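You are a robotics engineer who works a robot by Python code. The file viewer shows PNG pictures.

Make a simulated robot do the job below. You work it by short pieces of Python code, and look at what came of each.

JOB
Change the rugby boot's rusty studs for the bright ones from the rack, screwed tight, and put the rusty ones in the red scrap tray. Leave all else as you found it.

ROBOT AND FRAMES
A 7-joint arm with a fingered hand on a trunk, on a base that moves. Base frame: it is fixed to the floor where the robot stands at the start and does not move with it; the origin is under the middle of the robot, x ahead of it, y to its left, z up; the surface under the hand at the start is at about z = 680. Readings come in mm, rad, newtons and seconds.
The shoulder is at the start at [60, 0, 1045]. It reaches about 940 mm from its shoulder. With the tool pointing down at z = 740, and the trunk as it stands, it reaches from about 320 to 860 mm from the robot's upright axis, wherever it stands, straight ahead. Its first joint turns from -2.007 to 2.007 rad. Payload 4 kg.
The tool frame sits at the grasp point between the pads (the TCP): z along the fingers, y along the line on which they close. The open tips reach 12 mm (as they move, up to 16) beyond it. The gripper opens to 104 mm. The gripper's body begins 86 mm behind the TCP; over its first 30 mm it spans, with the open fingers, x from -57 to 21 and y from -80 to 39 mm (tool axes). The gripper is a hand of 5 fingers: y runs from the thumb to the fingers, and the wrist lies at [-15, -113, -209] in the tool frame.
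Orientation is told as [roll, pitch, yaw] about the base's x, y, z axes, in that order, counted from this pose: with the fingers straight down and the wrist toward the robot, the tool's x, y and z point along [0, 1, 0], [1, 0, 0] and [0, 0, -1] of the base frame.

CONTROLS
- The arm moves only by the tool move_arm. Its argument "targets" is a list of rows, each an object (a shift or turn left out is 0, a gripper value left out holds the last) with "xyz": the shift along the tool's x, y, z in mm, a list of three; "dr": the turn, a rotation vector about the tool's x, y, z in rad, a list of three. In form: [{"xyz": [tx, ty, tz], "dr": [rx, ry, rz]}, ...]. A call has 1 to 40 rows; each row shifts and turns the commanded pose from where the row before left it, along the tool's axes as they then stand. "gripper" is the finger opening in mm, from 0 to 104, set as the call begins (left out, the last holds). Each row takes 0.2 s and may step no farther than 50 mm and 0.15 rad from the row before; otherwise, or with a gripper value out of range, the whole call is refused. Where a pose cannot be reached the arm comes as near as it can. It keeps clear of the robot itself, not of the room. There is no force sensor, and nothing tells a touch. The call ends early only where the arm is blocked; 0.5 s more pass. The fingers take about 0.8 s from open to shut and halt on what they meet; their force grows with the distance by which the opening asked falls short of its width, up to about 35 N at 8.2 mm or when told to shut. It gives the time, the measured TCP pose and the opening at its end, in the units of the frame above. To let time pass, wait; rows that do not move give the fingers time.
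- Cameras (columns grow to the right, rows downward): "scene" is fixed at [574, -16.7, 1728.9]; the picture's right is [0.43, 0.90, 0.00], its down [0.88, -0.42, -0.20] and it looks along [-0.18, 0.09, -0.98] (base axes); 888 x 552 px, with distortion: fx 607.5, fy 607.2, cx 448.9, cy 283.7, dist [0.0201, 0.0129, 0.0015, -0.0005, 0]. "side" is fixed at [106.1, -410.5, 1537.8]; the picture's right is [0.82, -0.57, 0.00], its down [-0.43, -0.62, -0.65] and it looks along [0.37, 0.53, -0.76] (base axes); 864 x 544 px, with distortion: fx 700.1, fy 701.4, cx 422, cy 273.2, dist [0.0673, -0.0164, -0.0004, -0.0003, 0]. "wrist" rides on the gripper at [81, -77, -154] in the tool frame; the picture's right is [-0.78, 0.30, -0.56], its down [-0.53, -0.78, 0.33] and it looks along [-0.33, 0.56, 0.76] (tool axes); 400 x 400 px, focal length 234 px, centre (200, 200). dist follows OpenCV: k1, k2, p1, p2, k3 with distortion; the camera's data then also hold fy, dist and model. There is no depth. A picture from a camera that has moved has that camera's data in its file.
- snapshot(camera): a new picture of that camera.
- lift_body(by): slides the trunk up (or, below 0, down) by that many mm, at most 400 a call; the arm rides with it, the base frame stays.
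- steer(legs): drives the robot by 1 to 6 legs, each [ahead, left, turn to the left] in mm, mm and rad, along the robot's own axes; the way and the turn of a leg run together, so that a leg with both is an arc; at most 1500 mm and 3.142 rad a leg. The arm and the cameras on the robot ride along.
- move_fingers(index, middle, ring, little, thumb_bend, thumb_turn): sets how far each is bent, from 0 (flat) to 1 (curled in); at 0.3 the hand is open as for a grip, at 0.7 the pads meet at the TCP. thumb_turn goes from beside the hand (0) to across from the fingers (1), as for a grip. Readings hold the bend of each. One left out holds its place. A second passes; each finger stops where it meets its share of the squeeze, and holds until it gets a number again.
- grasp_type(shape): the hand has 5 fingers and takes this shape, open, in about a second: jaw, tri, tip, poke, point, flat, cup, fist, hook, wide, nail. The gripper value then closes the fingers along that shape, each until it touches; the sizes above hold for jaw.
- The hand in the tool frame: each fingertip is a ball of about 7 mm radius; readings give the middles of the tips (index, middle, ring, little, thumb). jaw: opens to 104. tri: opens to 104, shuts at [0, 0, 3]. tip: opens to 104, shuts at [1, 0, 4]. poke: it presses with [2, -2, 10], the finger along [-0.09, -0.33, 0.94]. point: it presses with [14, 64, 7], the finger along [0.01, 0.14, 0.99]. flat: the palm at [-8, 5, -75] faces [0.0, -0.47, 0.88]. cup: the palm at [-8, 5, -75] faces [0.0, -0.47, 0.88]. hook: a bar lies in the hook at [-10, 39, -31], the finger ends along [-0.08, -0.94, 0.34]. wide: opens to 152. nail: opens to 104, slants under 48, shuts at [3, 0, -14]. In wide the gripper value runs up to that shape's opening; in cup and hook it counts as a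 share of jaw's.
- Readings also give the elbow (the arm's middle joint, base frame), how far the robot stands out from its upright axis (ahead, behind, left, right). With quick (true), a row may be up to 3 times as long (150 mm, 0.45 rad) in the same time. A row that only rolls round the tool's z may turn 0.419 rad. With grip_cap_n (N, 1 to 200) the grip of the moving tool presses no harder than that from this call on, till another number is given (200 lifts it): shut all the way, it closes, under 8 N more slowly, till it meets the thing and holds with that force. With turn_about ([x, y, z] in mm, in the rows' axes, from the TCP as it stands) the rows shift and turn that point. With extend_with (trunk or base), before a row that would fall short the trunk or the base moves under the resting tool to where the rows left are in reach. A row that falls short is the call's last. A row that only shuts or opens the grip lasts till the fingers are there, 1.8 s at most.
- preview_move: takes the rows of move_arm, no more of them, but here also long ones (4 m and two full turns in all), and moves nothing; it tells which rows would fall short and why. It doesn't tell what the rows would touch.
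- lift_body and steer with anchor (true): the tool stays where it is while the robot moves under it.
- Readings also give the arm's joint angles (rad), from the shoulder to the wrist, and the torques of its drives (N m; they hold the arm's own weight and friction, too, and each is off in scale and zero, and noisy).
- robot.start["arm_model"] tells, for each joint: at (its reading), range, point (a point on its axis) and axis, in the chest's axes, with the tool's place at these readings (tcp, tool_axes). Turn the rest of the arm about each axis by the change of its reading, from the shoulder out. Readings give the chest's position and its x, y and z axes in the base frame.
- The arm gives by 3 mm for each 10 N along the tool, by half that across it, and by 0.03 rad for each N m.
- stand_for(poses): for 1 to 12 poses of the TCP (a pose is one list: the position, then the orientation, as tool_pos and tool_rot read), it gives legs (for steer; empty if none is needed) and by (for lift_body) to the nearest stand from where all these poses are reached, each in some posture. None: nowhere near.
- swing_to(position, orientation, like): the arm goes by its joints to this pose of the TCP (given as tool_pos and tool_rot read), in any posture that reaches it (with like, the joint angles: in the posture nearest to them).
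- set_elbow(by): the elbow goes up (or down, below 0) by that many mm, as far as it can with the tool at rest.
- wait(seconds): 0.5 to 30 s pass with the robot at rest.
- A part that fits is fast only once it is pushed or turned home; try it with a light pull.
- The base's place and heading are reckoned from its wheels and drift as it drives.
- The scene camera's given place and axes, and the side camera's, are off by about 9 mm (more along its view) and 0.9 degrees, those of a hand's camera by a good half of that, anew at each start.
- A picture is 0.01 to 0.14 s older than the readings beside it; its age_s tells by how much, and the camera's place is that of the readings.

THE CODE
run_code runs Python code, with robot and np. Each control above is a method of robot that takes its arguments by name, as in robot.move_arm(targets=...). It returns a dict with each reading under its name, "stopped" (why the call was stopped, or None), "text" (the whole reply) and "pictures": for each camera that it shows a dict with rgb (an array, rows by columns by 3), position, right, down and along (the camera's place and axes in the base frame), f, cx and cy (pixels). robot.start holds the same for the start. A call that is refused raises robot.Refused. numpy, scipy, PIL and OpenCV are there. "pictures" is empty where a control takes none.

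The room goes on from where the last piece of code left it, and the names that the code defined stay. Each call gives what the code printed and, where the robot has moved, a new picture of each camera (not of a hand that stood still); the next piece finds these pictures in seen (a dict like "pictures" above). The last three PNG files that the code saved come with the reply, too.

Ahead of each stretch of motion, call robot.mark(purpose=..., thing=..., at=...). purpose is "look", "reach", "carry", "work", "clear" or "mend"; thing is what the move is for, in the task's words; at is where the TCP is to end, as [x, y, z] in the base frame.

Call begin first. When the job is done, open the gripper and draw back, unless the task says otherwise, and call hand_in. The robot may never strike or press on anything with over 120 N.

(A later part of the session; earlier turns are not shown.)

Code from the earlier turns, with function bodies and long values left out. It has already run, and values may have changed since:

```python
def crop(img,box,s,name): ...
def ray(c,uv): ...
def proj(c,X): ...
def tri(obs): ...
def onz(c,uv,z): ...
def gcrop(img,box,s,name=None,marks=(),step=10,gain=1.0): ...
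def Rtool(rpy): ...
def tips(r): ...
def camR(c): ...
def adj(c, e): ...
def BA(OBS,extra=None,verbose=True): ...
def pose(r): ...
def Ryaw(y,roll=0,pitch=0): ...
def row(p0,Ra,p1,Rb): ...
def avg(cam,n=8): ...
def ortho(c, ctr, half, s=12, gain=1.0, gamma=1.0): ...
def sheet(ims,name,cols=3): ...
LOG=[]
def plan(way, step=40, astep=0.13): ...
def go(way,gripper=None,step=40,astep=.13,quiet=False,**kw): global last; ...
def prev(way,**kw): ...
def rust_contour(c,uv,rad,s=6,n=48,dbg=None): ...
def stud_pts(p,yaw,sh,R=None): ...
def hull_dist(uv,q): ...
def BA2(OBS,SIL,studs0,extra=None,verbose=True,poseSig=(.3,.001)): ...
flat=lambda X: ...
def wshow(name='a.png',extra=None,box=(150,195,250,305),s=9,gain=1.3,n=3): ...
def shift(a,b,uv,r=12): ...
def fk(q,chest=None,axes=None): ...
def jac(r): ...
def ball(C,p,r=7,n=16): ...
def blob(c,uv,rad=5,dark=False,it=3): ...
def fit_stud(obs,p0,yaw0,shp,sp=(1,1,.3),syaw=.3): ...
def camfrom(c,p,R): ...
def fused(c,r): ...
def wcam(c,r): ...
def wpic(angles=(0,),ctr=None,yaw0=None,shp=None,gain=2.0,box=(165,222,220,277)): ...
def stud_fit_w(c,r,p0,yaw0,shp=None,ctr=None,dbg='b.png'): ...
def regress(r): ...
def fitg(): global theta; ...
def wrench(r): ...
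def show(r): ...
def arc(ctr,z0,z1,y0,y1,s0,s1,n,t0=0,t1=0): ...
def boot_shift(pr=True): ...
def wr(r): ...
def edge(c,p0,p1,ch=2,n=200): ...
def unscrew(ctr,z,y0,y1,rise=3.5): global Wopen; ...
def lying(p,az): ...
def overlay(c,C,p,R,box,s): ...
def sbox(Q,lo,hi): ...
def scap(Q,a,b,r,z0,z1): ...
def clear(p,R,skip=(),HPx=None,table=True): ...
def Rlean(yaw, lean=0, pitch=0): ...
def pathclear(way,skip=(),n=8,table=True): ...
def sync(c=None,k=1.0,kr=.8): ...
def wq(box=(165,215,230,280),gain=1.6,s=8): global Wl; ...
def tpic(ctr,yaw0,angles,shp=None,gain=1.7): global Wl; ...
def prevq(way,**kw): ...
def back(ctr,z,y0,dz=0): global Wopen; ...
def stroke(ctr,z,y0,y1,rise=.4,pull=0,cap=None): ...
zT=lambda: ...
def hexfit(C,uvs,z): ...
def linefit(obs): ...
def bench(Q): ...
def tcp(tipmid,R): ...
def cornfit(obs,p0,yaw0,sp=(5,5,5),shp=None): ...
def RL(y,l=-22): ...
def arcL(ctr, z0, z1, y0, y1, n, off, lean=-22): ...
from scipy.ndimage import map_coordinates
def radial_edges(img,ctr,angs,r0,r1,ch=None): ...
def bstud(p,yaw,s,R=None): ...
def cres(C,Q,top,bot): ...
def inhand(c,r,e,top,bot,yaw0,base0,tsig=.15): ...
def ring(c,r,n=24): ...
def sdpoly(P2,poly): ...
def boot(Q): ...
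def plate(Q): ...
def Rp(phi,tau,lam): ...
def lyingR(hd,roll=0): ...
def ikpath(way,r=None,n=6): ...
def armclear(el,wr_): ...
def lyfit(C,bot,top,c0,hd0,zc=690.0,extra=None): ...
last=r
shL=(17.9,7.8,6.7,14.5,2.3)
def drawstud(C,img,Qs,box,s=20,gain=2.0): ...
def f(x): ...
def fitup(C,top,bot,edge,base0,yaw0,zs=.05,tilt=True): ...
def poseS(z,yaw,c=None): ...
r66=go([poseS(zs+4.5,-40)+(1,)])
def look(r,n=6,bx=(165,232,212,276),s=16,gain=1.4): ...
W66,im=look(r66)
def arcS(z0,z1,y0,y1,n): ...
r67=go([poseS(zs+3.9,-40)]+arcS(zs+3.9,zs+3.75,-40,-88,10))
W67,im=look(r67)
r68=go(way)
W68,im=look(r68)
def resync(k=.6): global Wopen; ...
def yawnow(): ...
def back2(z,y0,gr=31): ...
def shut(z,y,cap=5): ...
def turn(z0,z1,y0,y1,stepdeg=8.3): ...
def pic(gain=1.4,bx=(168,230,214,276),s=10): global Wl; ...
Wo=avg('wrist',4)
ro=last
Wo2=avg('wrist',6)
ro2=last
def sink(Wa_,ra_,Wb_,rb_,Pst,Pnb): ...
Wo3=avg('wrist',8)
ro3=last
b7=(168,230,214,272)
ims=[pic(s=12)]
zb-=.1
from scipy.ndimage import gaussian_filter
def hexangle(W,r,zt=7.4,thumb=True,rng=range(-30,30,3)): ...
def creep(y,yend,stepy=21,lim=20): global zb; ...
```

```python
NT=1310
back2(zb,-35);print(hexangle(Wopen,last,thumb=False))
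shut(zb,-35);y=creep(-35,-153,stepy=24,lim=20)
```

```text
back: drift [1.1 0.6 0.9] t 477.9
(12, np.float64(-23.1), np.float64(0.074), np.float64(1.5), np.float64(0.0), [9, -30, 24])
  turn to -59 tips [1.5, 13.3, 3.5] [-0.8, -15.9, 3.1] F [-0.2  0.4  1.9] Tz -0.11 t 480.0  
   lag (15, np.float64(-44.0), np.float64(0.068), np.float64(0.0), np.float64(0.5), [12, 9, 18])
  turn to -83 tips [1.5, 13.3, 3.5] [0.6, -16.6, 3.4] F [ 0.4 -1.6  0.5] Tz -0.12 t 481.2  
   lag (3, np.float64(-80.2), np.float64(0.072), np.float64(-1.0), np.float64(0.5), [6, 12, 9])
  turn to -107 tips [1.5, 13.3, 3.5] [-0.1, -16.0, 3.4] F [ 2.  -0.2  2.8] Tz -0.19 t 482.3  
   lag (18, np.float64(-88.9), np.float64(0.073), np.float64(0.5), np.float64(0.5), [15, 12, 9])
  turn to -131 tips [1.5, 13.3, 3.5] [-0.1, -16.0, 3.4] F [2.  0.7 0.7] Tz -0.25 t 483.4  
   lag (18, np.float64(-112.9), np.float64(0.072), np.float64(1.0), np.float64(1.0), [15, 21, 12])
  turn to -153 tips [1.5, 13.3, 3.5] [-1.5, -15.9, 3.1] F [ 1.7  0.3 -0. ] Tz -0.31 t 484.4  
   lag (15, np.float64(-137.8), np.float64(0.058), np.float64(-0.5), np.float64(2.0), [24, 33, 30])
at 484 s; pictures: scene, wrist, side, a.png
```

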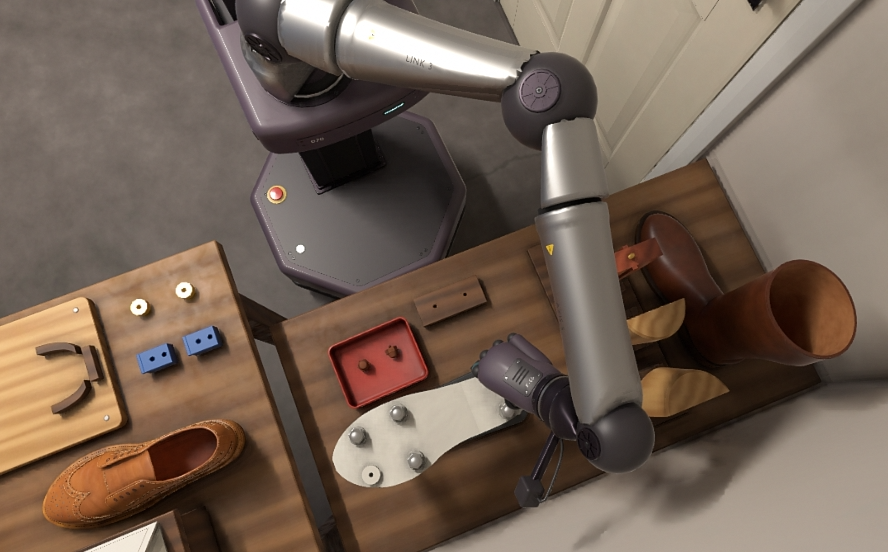

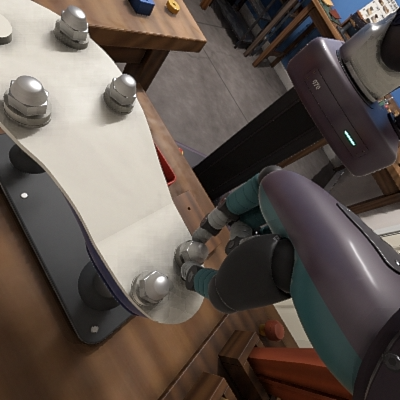

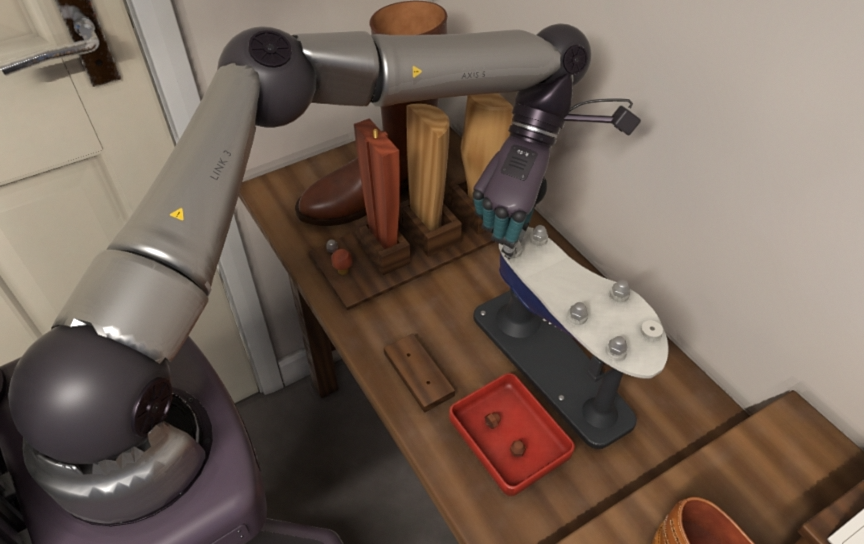

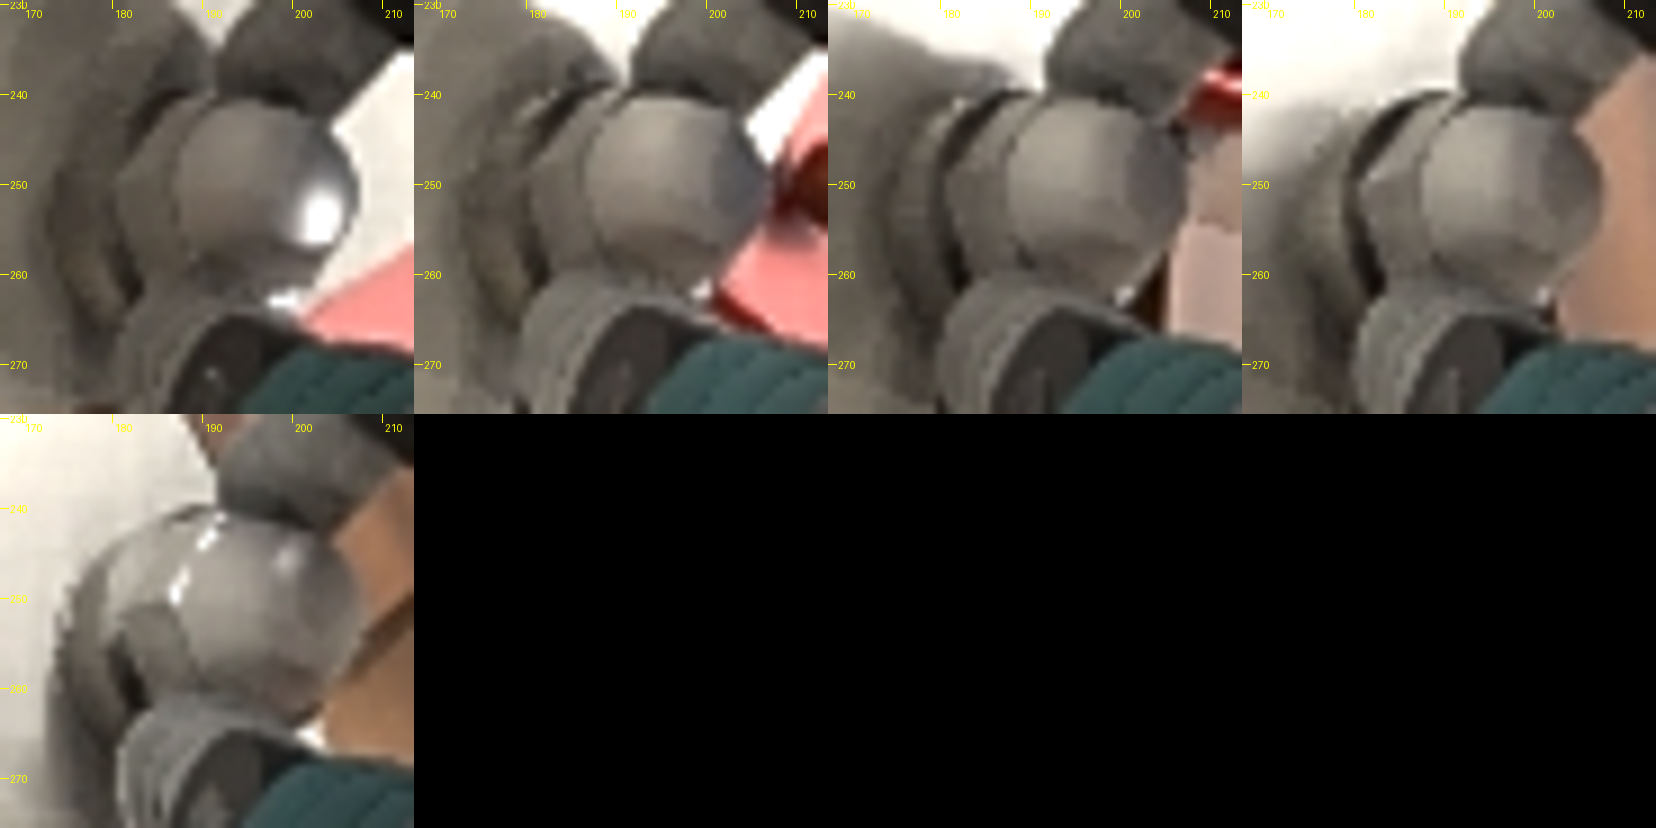

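```python
for i,(p,R,r) in enumerate(LOG):
    if (np.hypot(p[0]-609,p[1]+149)<9 and p[2]<886 and r['clock']<215) or (np.hypot(p[0]-569,p[1]-54)<9 and p[2]<870 and r['clock']<60):
        c=np.array([608.9,-148.7]) if p[1]<0 else np.array([569.6,54.9]);d=R[:2,:2].T@(p[:2]-c)
        F,Tz=wr(r)
        print(i,r['clock'],'yaw %.0f'%np.degrees(r['tool_rot'][2]),'z %.1f'%p[2],'cmd off',d.round(1),r['shape'],r['fingertips'][0],r['fingertips'][4],'F',F.round(0),'Tz %.2f'%Tz)
```

```text
1 6.3 yaw -95 z 867.4 cmd off [-0.4  2.5] tip [-0.8, 25.0, 3.6] [0.2, -25.9, 2.9] F [-0.  0. -0.] Tz 0.03
2 7.1 yaw -95 z 865.2 cmd off [-0.8  1. ] tip [-0.4, 19.0, 4.3] [0.0, -19.8, 2.3] F [0. 1. 0.] Tz 0.10
3 8.8 yaw -95 z 865.2 cmd off [-0.8  1. ] tip [0.5, 12.0, 3.9] [-0.1, -14.5, 2.0] F [ 0.  2. -1.] Tz 0.05
4 10.6 yaw -66 z 865.3 cmd off [-1.2  0.4] tip [1.3, 13.0, 3.9] [8.7, -12.3, 2.0] F [7. 3. 1.] Tz 0.28
5 12.0 yaw -51 z 865.3 cmd off [-0.5  0.5] tip [2.9, -0.3, 0.1] [-5.9, 10.7, -8.2] F [ -9. -26.  -3.] Tz 0.20
7 17.6 yaw -148 z 863.2 cmd off [0.  1.3] tip [0.2, 22.8, 4.4] [-0.4, -25.1, 3.3] F [ 0. -0.  1.] Tz 0.02
8 19.0 yaw -148 z 863.2 cmd off [0.  1.3] tip [1.0, 11.6, 4.0] [0.4, -16.1, 3.4] F [1. 1. 2.] Tz 0.04
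9 20.7 yaw -123 z 863.2 cmd off [5.4 1.2] tip [1.3, 9.3, 2.9] [6.8, -7.9, 1.1] F [-5. -0. -1.] Tz 0.05
10 22.5 yaw -123 z 863.2 cmd off [-0.5  1.2] tip [0.8, 23.3, 4.0] [-0.9, -24.4, 3.6] F [-1. -1. -1.] Tz -0.03
11 23.7 yaw -144 z 863.2 cmd off [-1.3  0.3] tip [0.8, 23.3, 4.0] [-0.9, -24.4, 3.6] F [ 0.  0. -0.] Tz -0.08
12 25.2 yaw -144 z 863.2 cmd off [-1.3  0.3] tip [-0.6, 12.2, 4.2] [0.0, -16.4, 3.2] F [ 1. -3.  3.] Tz 0.06
13 26.8 yaw -114 z 863.2 cmd off [-1.3 -0.4] tip [4.9, 10.6, 4.1] [-0.1, -13.3, 3.5] F [ 8. -5.  9.] Tz 0.12
14 28.4 yaw -84 z 864.8 cmd off [-2.7 -0.9] tip [4.5, 10.8, 3.5] [4.0, -14.9, 3.2] F [ 5. -4.  6.] Tz 0.15
15 30.3 yaw -36 z 866.0 cmd off [-3.7  0.5] tip [5.5, 10.5, 3.9] [4.0, -14.9, 3.2] F [ 3. -4.  1.] Tz 0.18
16 34.8 yaw -158 z 864.3 cmd off [-0.4  0.8] tip [0.0, 24.3, 4.1] [0.1, -25.7, 3.2] F [ 0.  0. -1.] Tz -0.01
17 36.4 yaw -158 z 864.3 cmd off [-1.4  0.6] tip [1.6, 13.6, 4.3] [0.3, -15.8, 3.2] F [ 1. -1.  0.] Tz 0.01
18 40.3 yaw -36 z 866.5 cmd off [-3.3  0.4] tip [2.8, 12.2, 5.2] [1.2, -15.0, 3.2] F [-3. -0. -2.] Tz 0.04
19 44.7 yaw -157 z 864.5 cmd off [-0.7  0.7] tip [-0.2, 23.2, 4.1] [0.4, -25.3, 3.2] F [ 0.  0. -1.] Tz -0.06
20 46.1 yaw -157 z 864.5 cmd off [-0.7  0.7] tip [-0.1, 12.6, 4.0] [0.0, -14.8, 3.3] F [ 0. -1. -1.] Tz 0.07
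21 49.7 yaw -36 z 867.5 cmd off [-2.  -0.5] tip [-0.1, 12.6, 4.0] [2.5, -13.5, 2.8] F [-5. -3. -9.] Tz 0.14
22 54.1 yaw -159 z 864.8 cmd off [-0.7  0.7] tip [-0.7, 24.1, 4.4] [1.3, -24.1, 2.5] F [ 0. -0. -1.] Tz -0.04
23 55.8 yaw -159 z 864.8 cmd off [-0.7  0.7] tip [1.7, 11.8, 4.1] [0.6, -15.0, 2.0] F [-0. -4. -1.] Tz 0.04
24 59.3 yaw -36 z 867.8 cmd off [-1.7 -0.5] tip [1.7, 11.8, 4.1] [2.3, -15.0, 2.1] F [-5. -4. -9.] Tz 0.14
60 156.6 yaw -94 z 880.6 cmd off [-0.2  0.1] tri [9.4, 24.4, 3.8] [0.5, -25.7, 2.3] F [ 0. -1.  1.] Tz -0.04
61 158.5 yaw -94 z 880.6 cmd off [-0.2  0.1] tri [8.4, 13.5, 4.4] [0.1, -15.0, 2.2] F [ 0. -1.  2.] Tz 0.03
62 159.3 yaw -94 z 880.6 cmd off [-0.2  0.1] tri [9.5, 12.7, 4.5] [1.0, -14.5, 2.5] F [-1. -2.  1.] Tz -0.01
63 160.7 yaw -72 z 880.6 cmd off [-0.2  0. ] tri [9.6, 12.2, 3.8] [4.4, -12.7, 2.3] F [ 5.  1. -0.] Tz 0.09
64 162.0 yaw -58 z 880.6 cmd off [ 2.8 -0. ] tri [9.6, 12.2, 3.8] [5.5, -13.2, 2.4] F [13.  3.  3.] Tz 0.38
65 163.4 yaw -55 z 880.6 cmd off [ 6.8 -0. ] tri [9.8, 10.2, 4.4] [6.1, -4.2, -0.4] F [13. 17.  7.] Tz 0.17
66 165.2 yaw -88 z 880.6 cmd off [-0.2  0.1] tri [8.9, 23.9, 4.3] [0.2, -24.7, 3.8] F [-0. -0.  0.] Tz -0.07
67 165.7 yaw -88 z 880.1 cmd off [-2.9  0.6] tri [8.9, 23.9, 4.3] [0.2, -24.7, 3.8] F [ 0.  0. -0.] Tz 0.04
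68 167.0 yaw -88 z 880.1 cmd off [-2.9  0.6] fingers [7.7, 18.7, 3.2] [2.3, -8.0, 1.5] F [ 2.  8. -2.] Tz 0.03
70 173.8 yaw -87 z 880.3 cmd off [0.1 0.5] tip [0.6, 20.4, 4.1] [0.5, -22.9, 2.1] F [ 0. -0.  0.] Tz -0.02
71 175.3 yaw -87 z 879.7 cmd off [0.4 0.7] tip [1.1, 14.1, 2.8] [0.2, -14.9, 2.6] F [ 1. -2.  1.] Tz -0.03
72 176.5 yaw -78 z 879.7 cmd off [5.7 0.8] tip [0.2, 13.0, 3.7] [1.1, -14.4, 3.4] F [13.  1.  4.] Tz 0.17
73 177.6 yaw -71 z 880.2 cmd off [8.7 0.8] tip [1.3, 11.3, 3.3] [-0.6, -11.9, 2.1] F [3. 1. 1.] Tz 0.03
74 179.9 yaw -101 z 879.7 cmd off [-0.1  0.6] tip [0.6, 23.6, 4.1] [0.3, -24.7, 3.2] F [-0. -0.  0.] Tz -0.08
75 181.8 yaw -101 z 879.7 cmd off [-0.1  0.6] tip [1.3, 13.6, 4.1] [-0.5, -14.8, 3.1] F [ 1. -2.  1.] Tz 0.05
76 183.5 yaw -61 z 879.7 cmd off [0.  0.8] tip [1.5, 12.9, 4.0] [5.0, -14.2, 3.1] F [7. 1. 4.] Tz 0.34
77 184.8 yaw -52 z 879.9 cmd off [1.4 0.8] tip [1.1, 10.9, 3.5] [-3.0, -13.2, 1.1] F [ 1. -0.  4.] Tz 0.04
78 187.2 yaw 16 z 880.8 cmd off [-0.5 -0.7] tip [0.5, 13.1, 4.8] [-0.7, -14.0, 2.3] F [-1. -3.  3.] Tz -0.05
79 191.7 yaw -102 z 880.5 cmd off [0.5 0.6] tip [-0.4, 24.1, 3.6] [-0.6, -25.1, 1.8] F [-0. -0. -0.] Tz -0.04
80 192.4 yaw -104 z 880.8 cmd off [0. 0.] tip [0.4, 17.2, 3.6] [0.8, -19.7, 3.4] F [-0. -0. -1.] Tz -0.08
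81 195.8 yaw 2 z 881.2 cmd off [0. 0.] tip [-0.3, 14.0, 3.4] [0.1, -15.4, 1.9] F [0. 1. 0.] Tz 0.15
82 200.3 yaw -117 z 881.1 cmd off [0. 0.] tip [1.5, 24.0, 4.0] [-0.3, -23.4, 3.1] F [-0. -0. -0.] Tz -0.08
83 201.0 yaw -117 z 881.1 cmd off [0. 0.] tip [-0.5, 15.9, 3.6] [-0.8, -18.1, 2.5] F [ 0. -1. -1.] Tz 0.05
84 205.4 yaw 2 z 881.5 cmd off [0. 0.] tip [-0.5, 15.9, 3.6] [2.0, -14.9, 2.9] F [0. 1. 2.] Tz -0.02
85 210.5 yaw -117 z 881.4 cmd off [0. 0.] tip [-0.5, 23.0, 3.8] [-0.2, -25.0, 3.0] F [0. 0. 0.] Tz 0.06
86 211.2 yaw -117 z 881.4 cmd off [0. 0.] tip [-0.7, 15.9, 3.9] [0.2, -17.8, 3.2] F [-0.  0. -1.] Tz 0.02
at 484 s; pictures: none, as the robot has not moved
```

```python
NT=1425
back2(zb,-70)
Wo4=avg('wrist',8);ro4=last;a=hexangle(Wo4,ro4,thumb=False,rng=range(-30,30,2));print(a)
Co=wcam(Wo4,ro4);pf,Rf=fused(Wo4,ro4)
b0=pf+Rf@np.array([0,-1.2,7.4]);print(b0,zb)
sheet([gcrop(Wo4['rgb'],b7,16,None,gain=1.5,step=5),drawstud(Co,Wo4['rgb'],[bstud(b0,np.radians(a[1]),shL)],b7,16,1.5)],'a.png')
```

```text
back: drift [-0.3  0.8  2.2] t 487.9
wrist diff 13.36211875
(-6, np.float64(-76.2), np.float64(0.074), np.float64(0.0), np.float64(-1.0), [-4, -8, -2])
[568.21  55.08 857.16] 854.9450000000003
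at 488 s; pictures: scene, wrist, side, a.png
```

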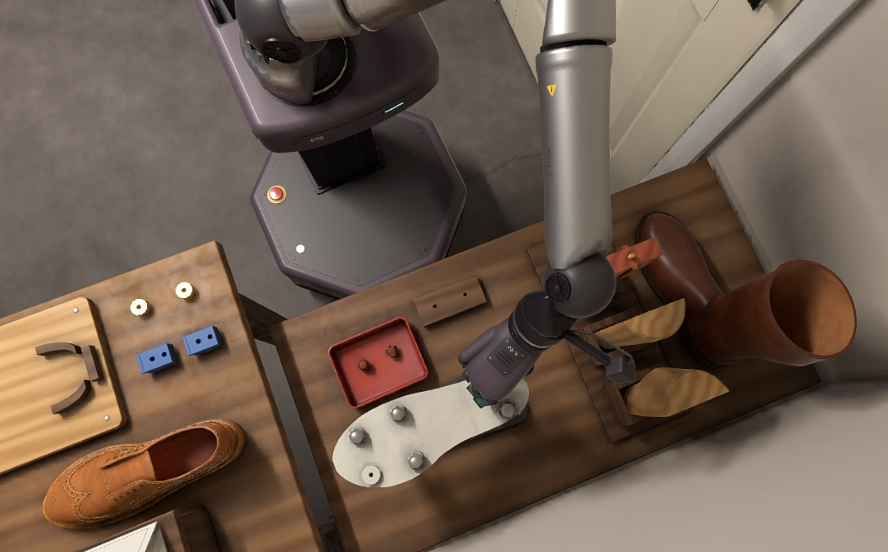

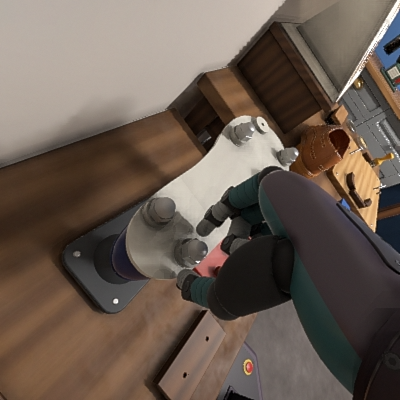

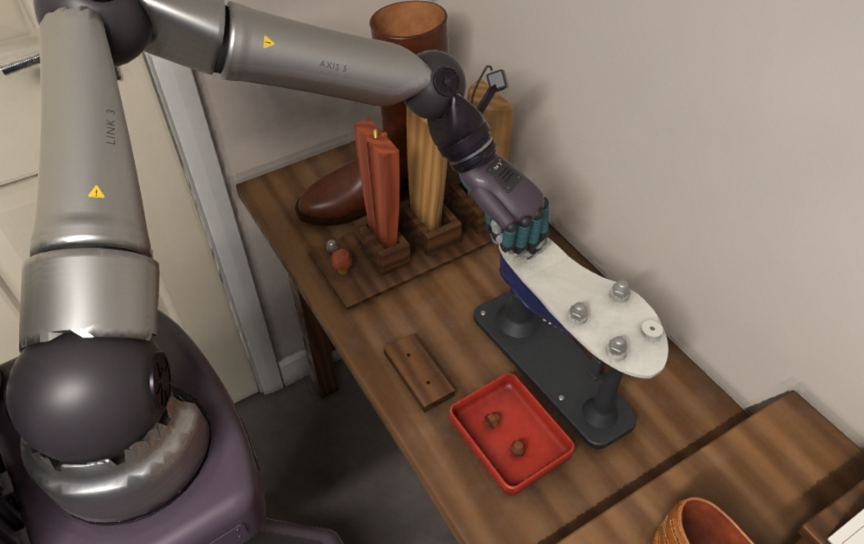

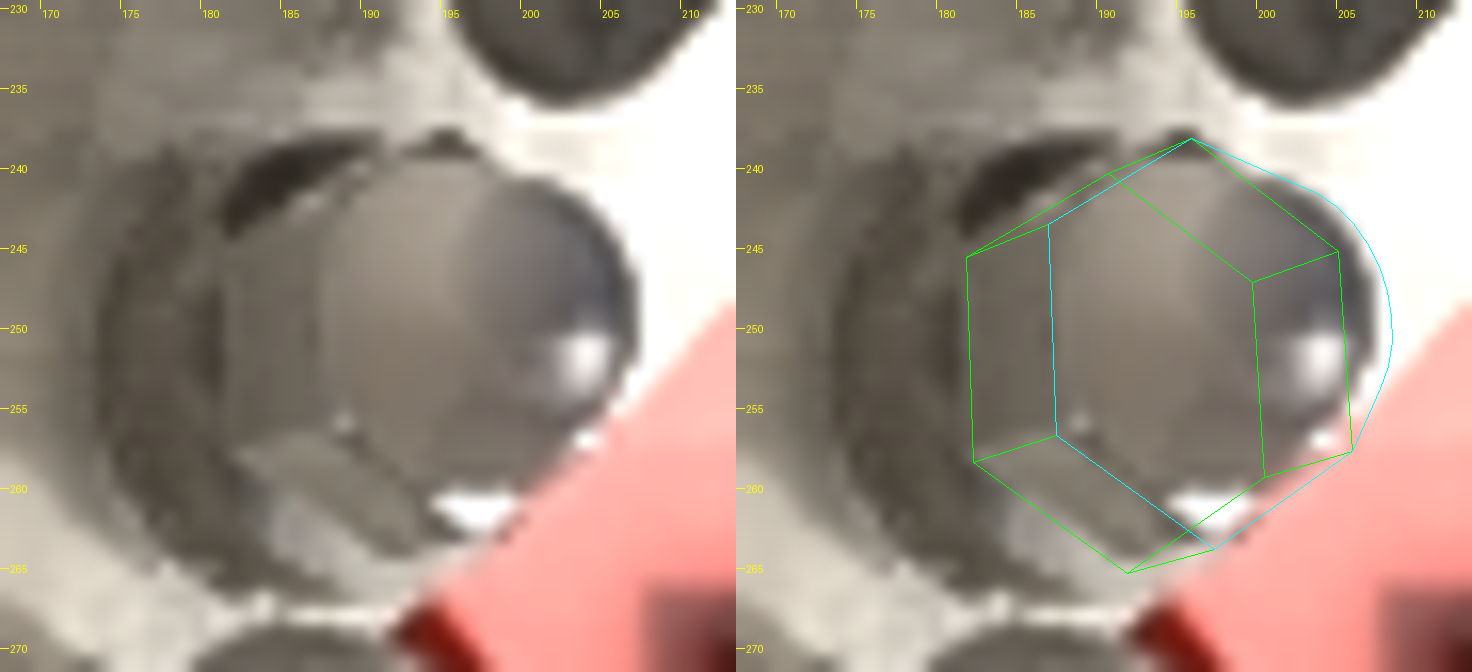

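```python
robot.mark(purpose='work',thing='tighten bright heel stud',at=list(poseS(zb,-130)[0]))
r=shut(zb+.2,-70,200);print(r['fingertips'][0],r['fingertips'][4]);ims=[pic(s=12)];print(hexangle(Wl,r))
r=turn(zb+.2,zb+.2,-70,-98,7);ims.append(pic(s=12));print(hexangle(Wl,r,rng=range(-6,54,2)))
sheet(ims,'a.png')
```

```text
[0.9, 15.7, 3.6] [0.4, -16.6, 2.9]
(0, np.float64(-70.1), np.float64(0.077), np.float64(0.0), np.float64(-2.0), [-3, 3, -6])
  turn to -98 tips [1.3, 12.2, 3.8] [-3.2, -15.5, 2.7] F [0.3 1.3 3.4] Tz -0.27 t 490.1  
(22, np.float64(-76.0), np.float64(0.067), np.float64(0.5), np.float64(1.5), [20, 14, 18])
at 490 s; pictures: scene, wrist, side, a.png
```

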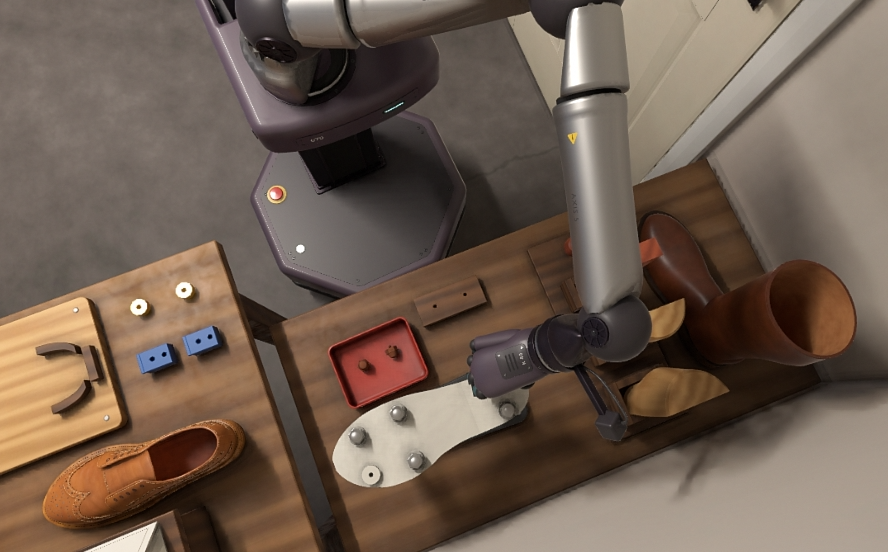

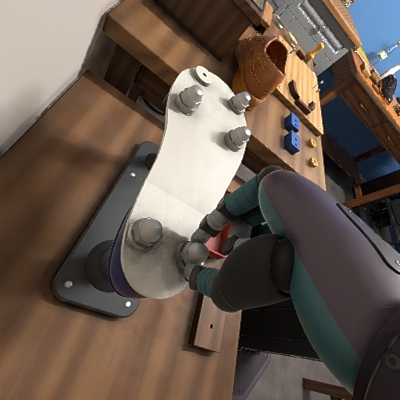

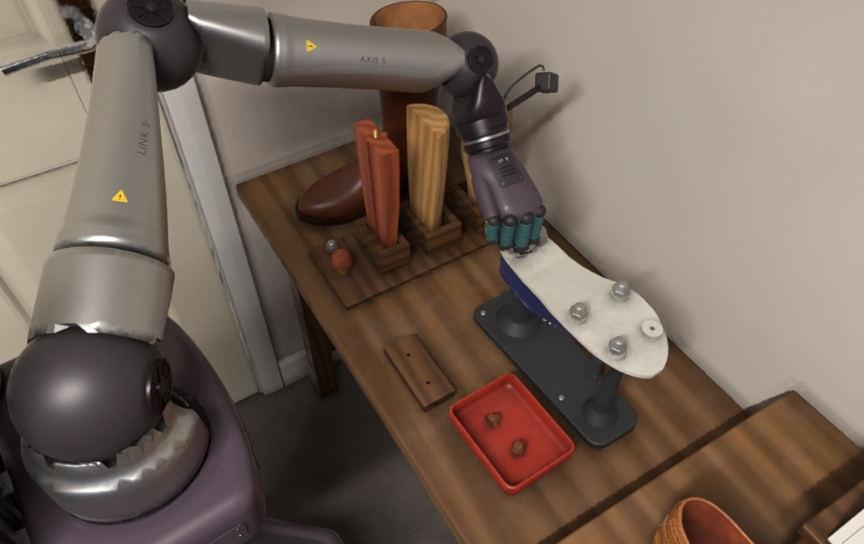

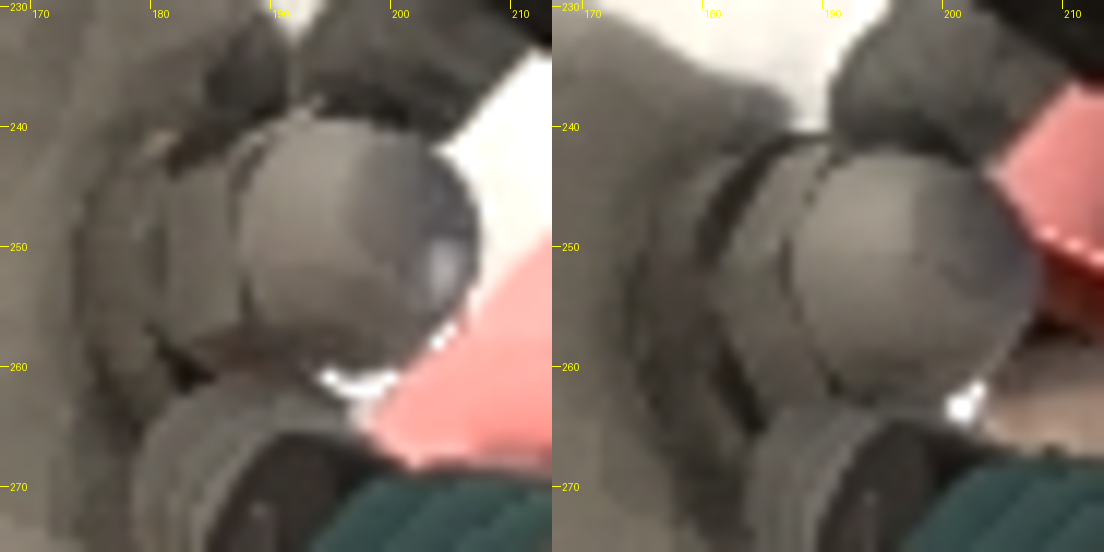

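```python
def poseL(z,yaw,lead):
    p,R=poseS(z,yaw);return (p+R[:,0]*lead,R,50,.15)
def wind(z,y0,y1,l0,l1,n):
    r=go([poseL(z,y0+(y1-y0)*i/n,l0+(l1-l0)*i/n) for i in range(1,n+1)],quiet=True)
    F,Tz=wr(r);ft=np.array(r['fingertips']);print('wind to',y1,'tips',ft[0],ft[4],'sep %.1f'%np.linalg.norm(ft[0]-ft[4]),'F',F.round(1),'Tz %.2f'%Tz,'SHORT' if 'out of reach' in r['text'] else '',r['stopped'] or '')
    W=avg('wrist',4);print('   lag',hexangle(W,r,rng=range(-6,54,2)));return r,W,gcrop(W['rgb'],(168,230,214,276),14,None,gain=1.6,step=5)
zt_=zb+.2
r,Wt1,im=wind(zt_,-98,-111,0,-.3,3)
sheet([im],'a.png')
```

```text
wind to -111 tips [ 2.7 11.   3.7] [ -2.7 -14.2   2.9] sep 25.8 F [1.9 1.  3.4] Tz -0.33  
wrist diff 3.6889541666666665
   lag (32, np.float64(-78.8), np.float64(0.069), np.float64(0.0), np.float64(1.0), [22, 26, 24])
at 491 s; pictures: scene, wrist, side, a.png
```

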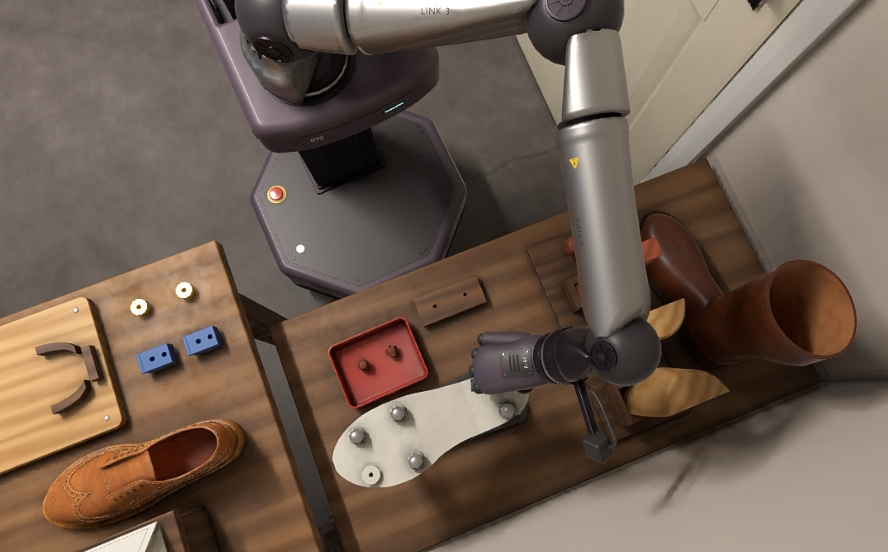

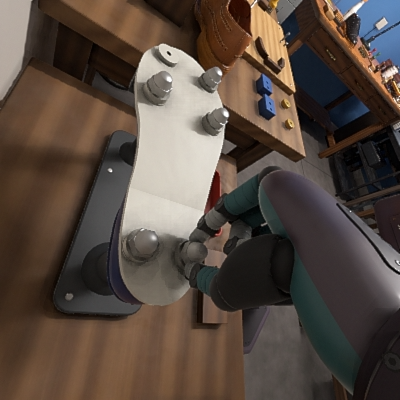

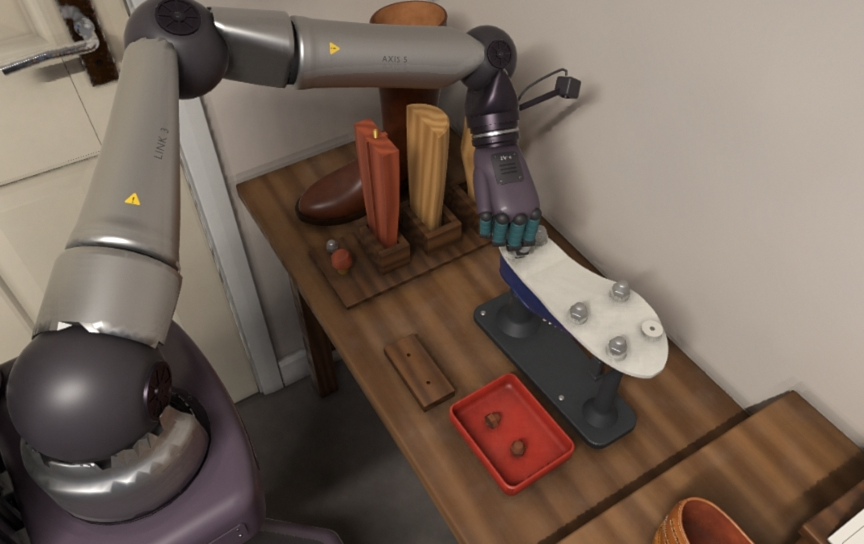

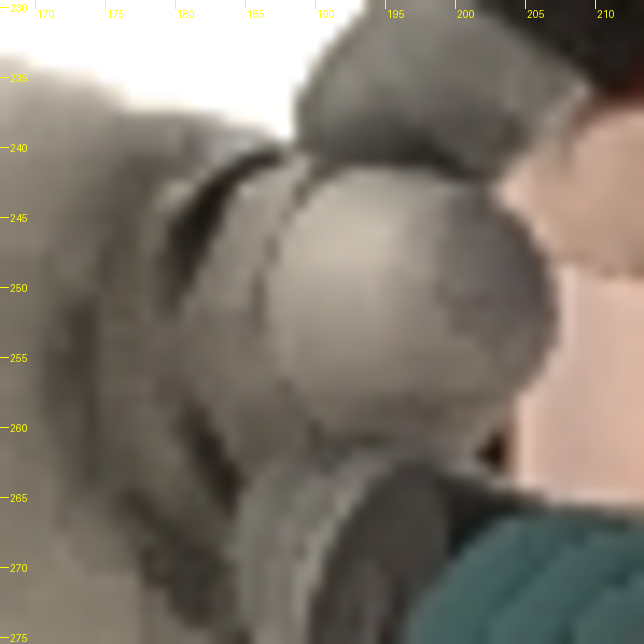

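```python
r,Wt2,im2=wind(zt_,-111,-120,-.3,-1.3,3)
sheet([im,im2],'a.png')
```

```text
wind to -120 tips [ 0.4 11.2  4.1] [ -1.2 -14.4   3.1] sep 25.7 F [-1.2  0.2  2.6] Tz -0.42  
wrist diff 2.0950333333333333
   lag (22, np.float64(-97.6), np.float64(0.074), np.float64(0.0), np.float64(1.0), [20, 12, 32])
at 493 s; pictures: scene, wrist, side, a.png
```

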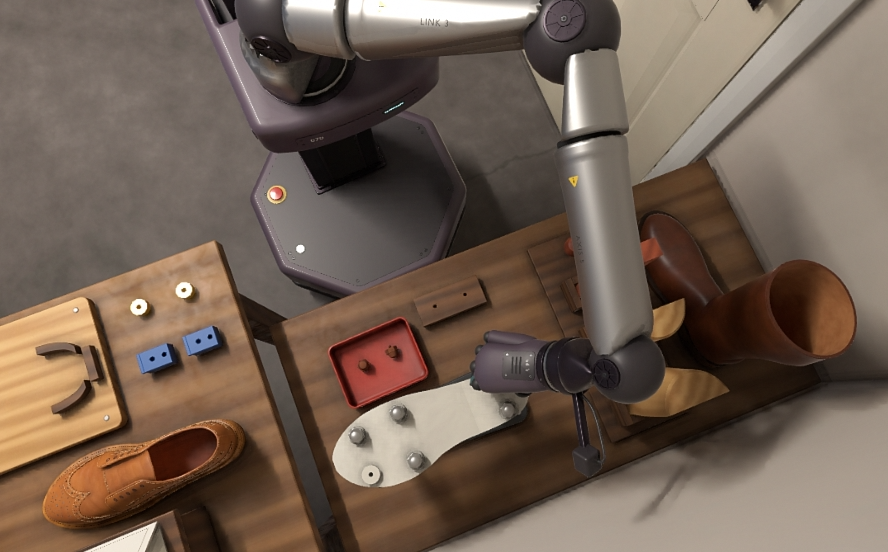

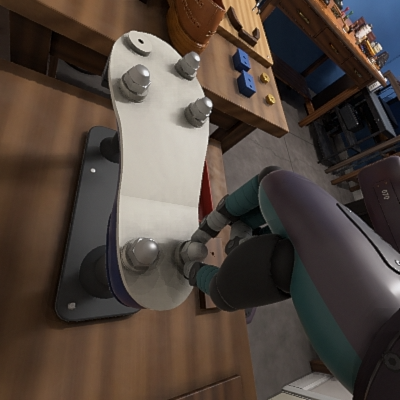

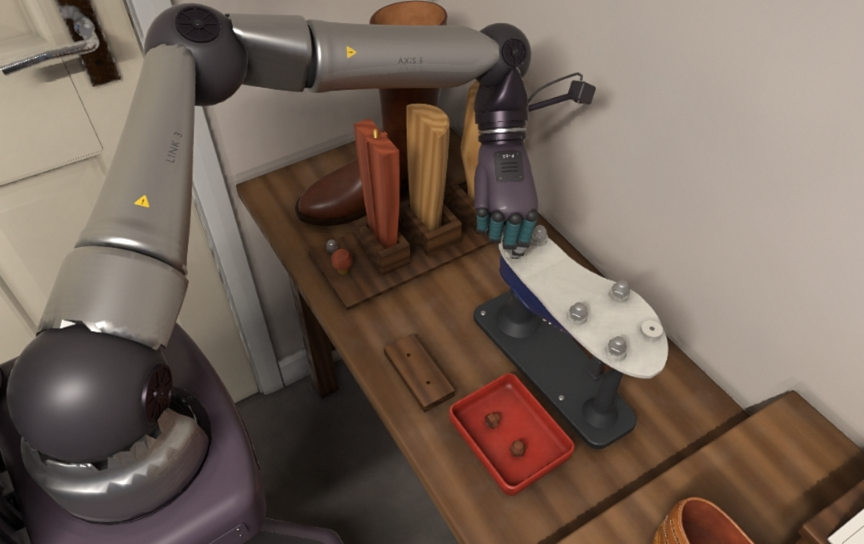

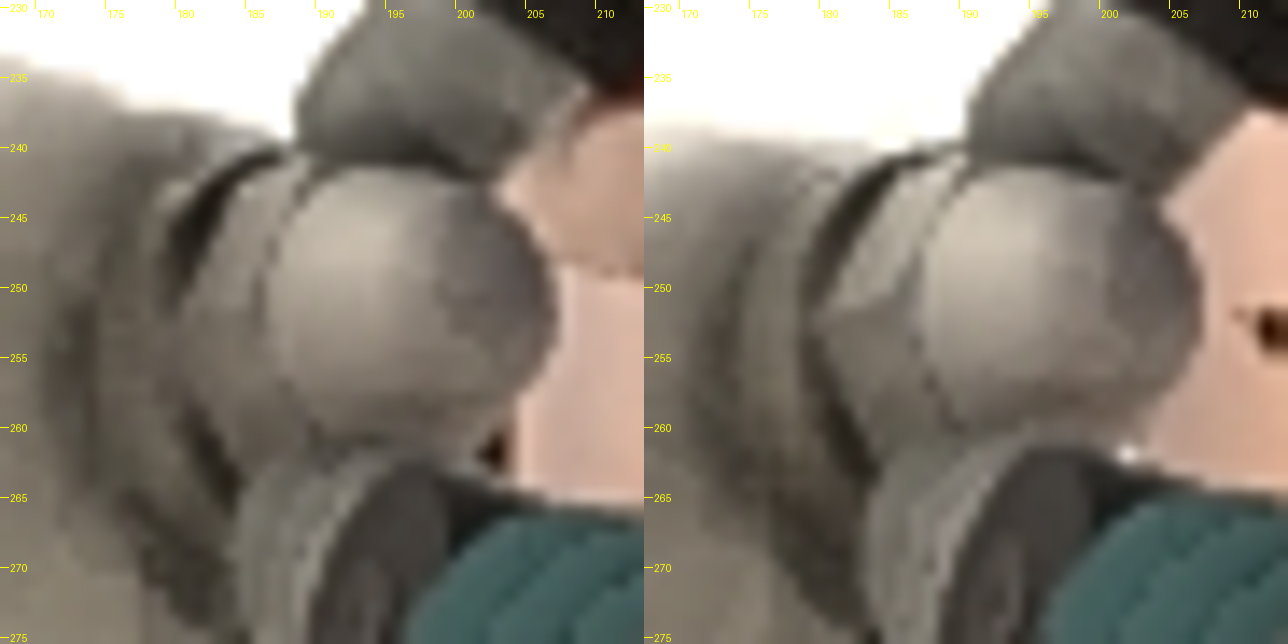

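```python
r,Wt3,im3=wind(zt_,-120,-131,-1.3,-1.8,3)
sheet([im2,im3],'a.png')
```

```text
wind to -131 tips [ 2.  10.6  4. ] [ -4.7 -14.    1.5] sep 25.6 F [-6.8 -0.8  1.3] Tz -0.58  
wrist diff 5.479658333333333
   lag (40, np.float64(-90.3), np.float64(0.079), np.float64(0.0), np.float64(0.0), [44, 46, 38])
at 494 s; pictures: scene, wrist, side, a.png
```

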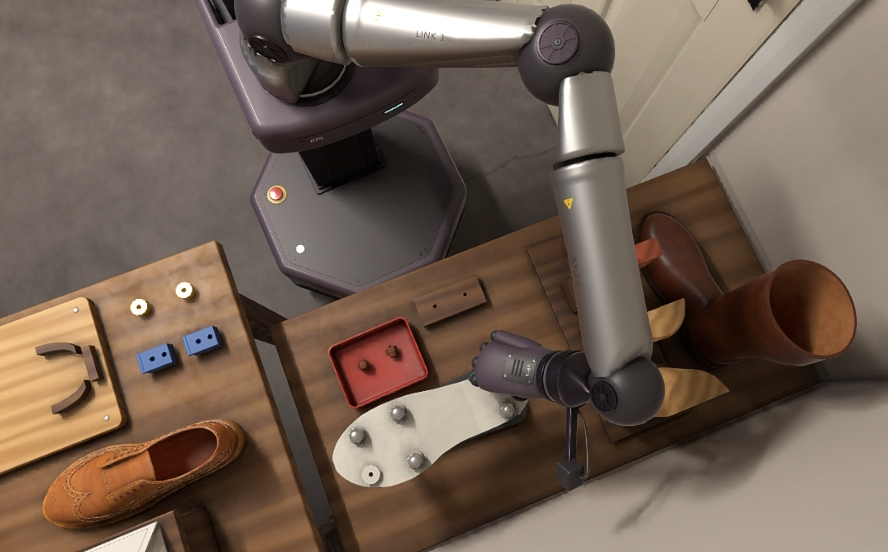

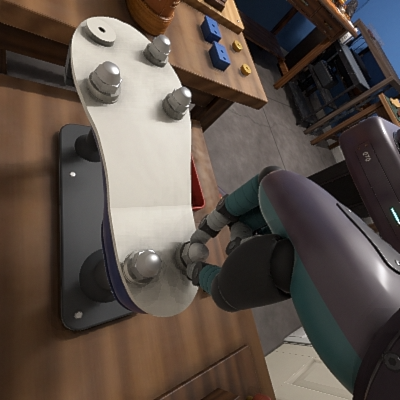

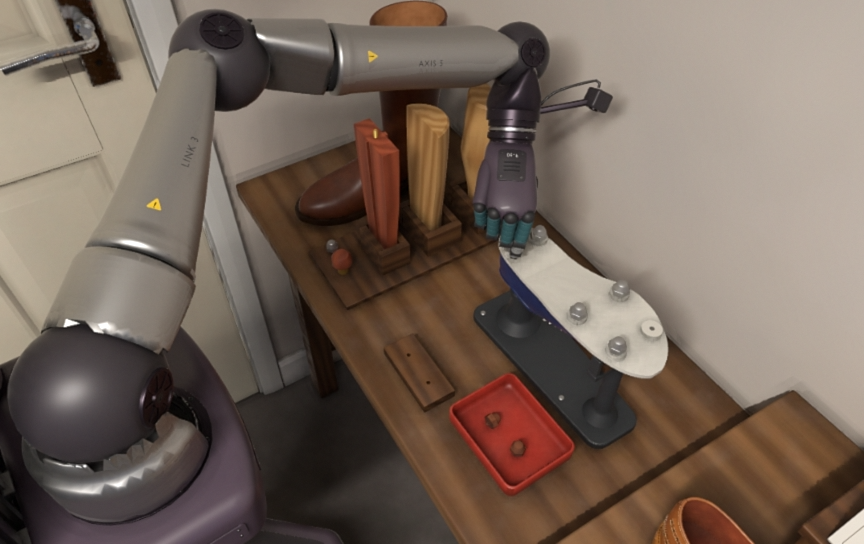

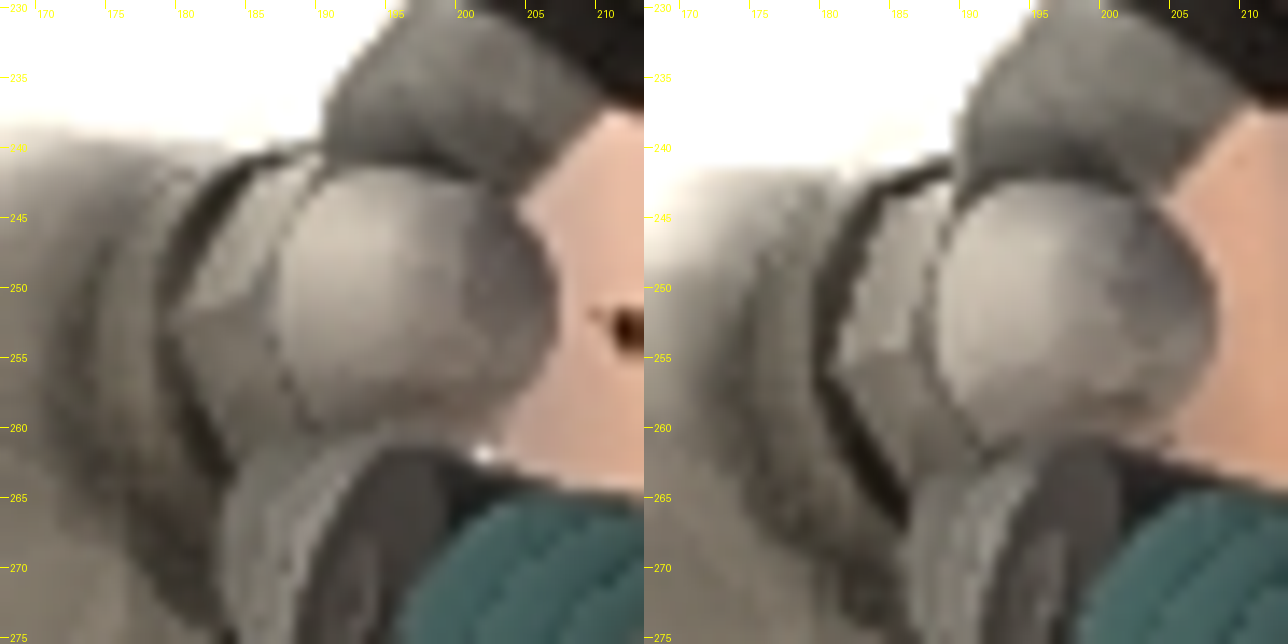

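```python
robot.mark(purpose='clear',thing='bright heel stud',at=[568,55,900])
r=go([poseL(zt_,-129,0)],gripper=33,quiet=True)
r=go([(poseS(zt_+34,-120)[0],Rp(-120,-1,0),17)]);Wh=avg('wrist',8);rh=r;Ch=wcam(Wh,rh)
u,v=proj(Ch,[569,54.5,864])[0].astype(int);u2,v2=proj(Ch,[612,52,864])[0].astype(int)
b8=(u-20,v-20,u+20,v+20);b9=(u2-20,v2-20,u2+20,v2+20)
sheet([gcrop(Wh['rgb'],b8,16,None,gain=1.4,step=5),drawstud(Ch,Wh['rgb'],[bstud(np.array([569,54.5,856.5]),np.radians(25),shL)],b8,16,1.4),gcrop(Wh['rgb'],b9,16,None,gain=1.4,step=5),drawstud(Ch,Wh['rgb'],[bstud(np.array([612,52,856.5]),np.radians(25),shL)],b9,16,1.4)],'a.png',2)
```

```text
t 495.8 pos [568.5, 53.4, 897.1] yaw -120.0 w 36.3 stop None
  meas-cmd(tool) [ 0.45 -0.15 -0.52] [-0.8  1.6  0.4] tips [0.6, 23.7, 4.5] [-0.2, -24.9, 1.5]
   F(tool) [-0.3 -1.6 -0.6]  Tz(up) -0.03 res [ 0.2 -0.1 -0.6  0.3  0.1  0.  -0. ] q [-0.853, 1.236, -1.258, 1.201, 0.506, 1.609, 1.871]
wrist diff 3.5066229166666667
at 496 s; pictures: scene, wrist, side, a.png
```

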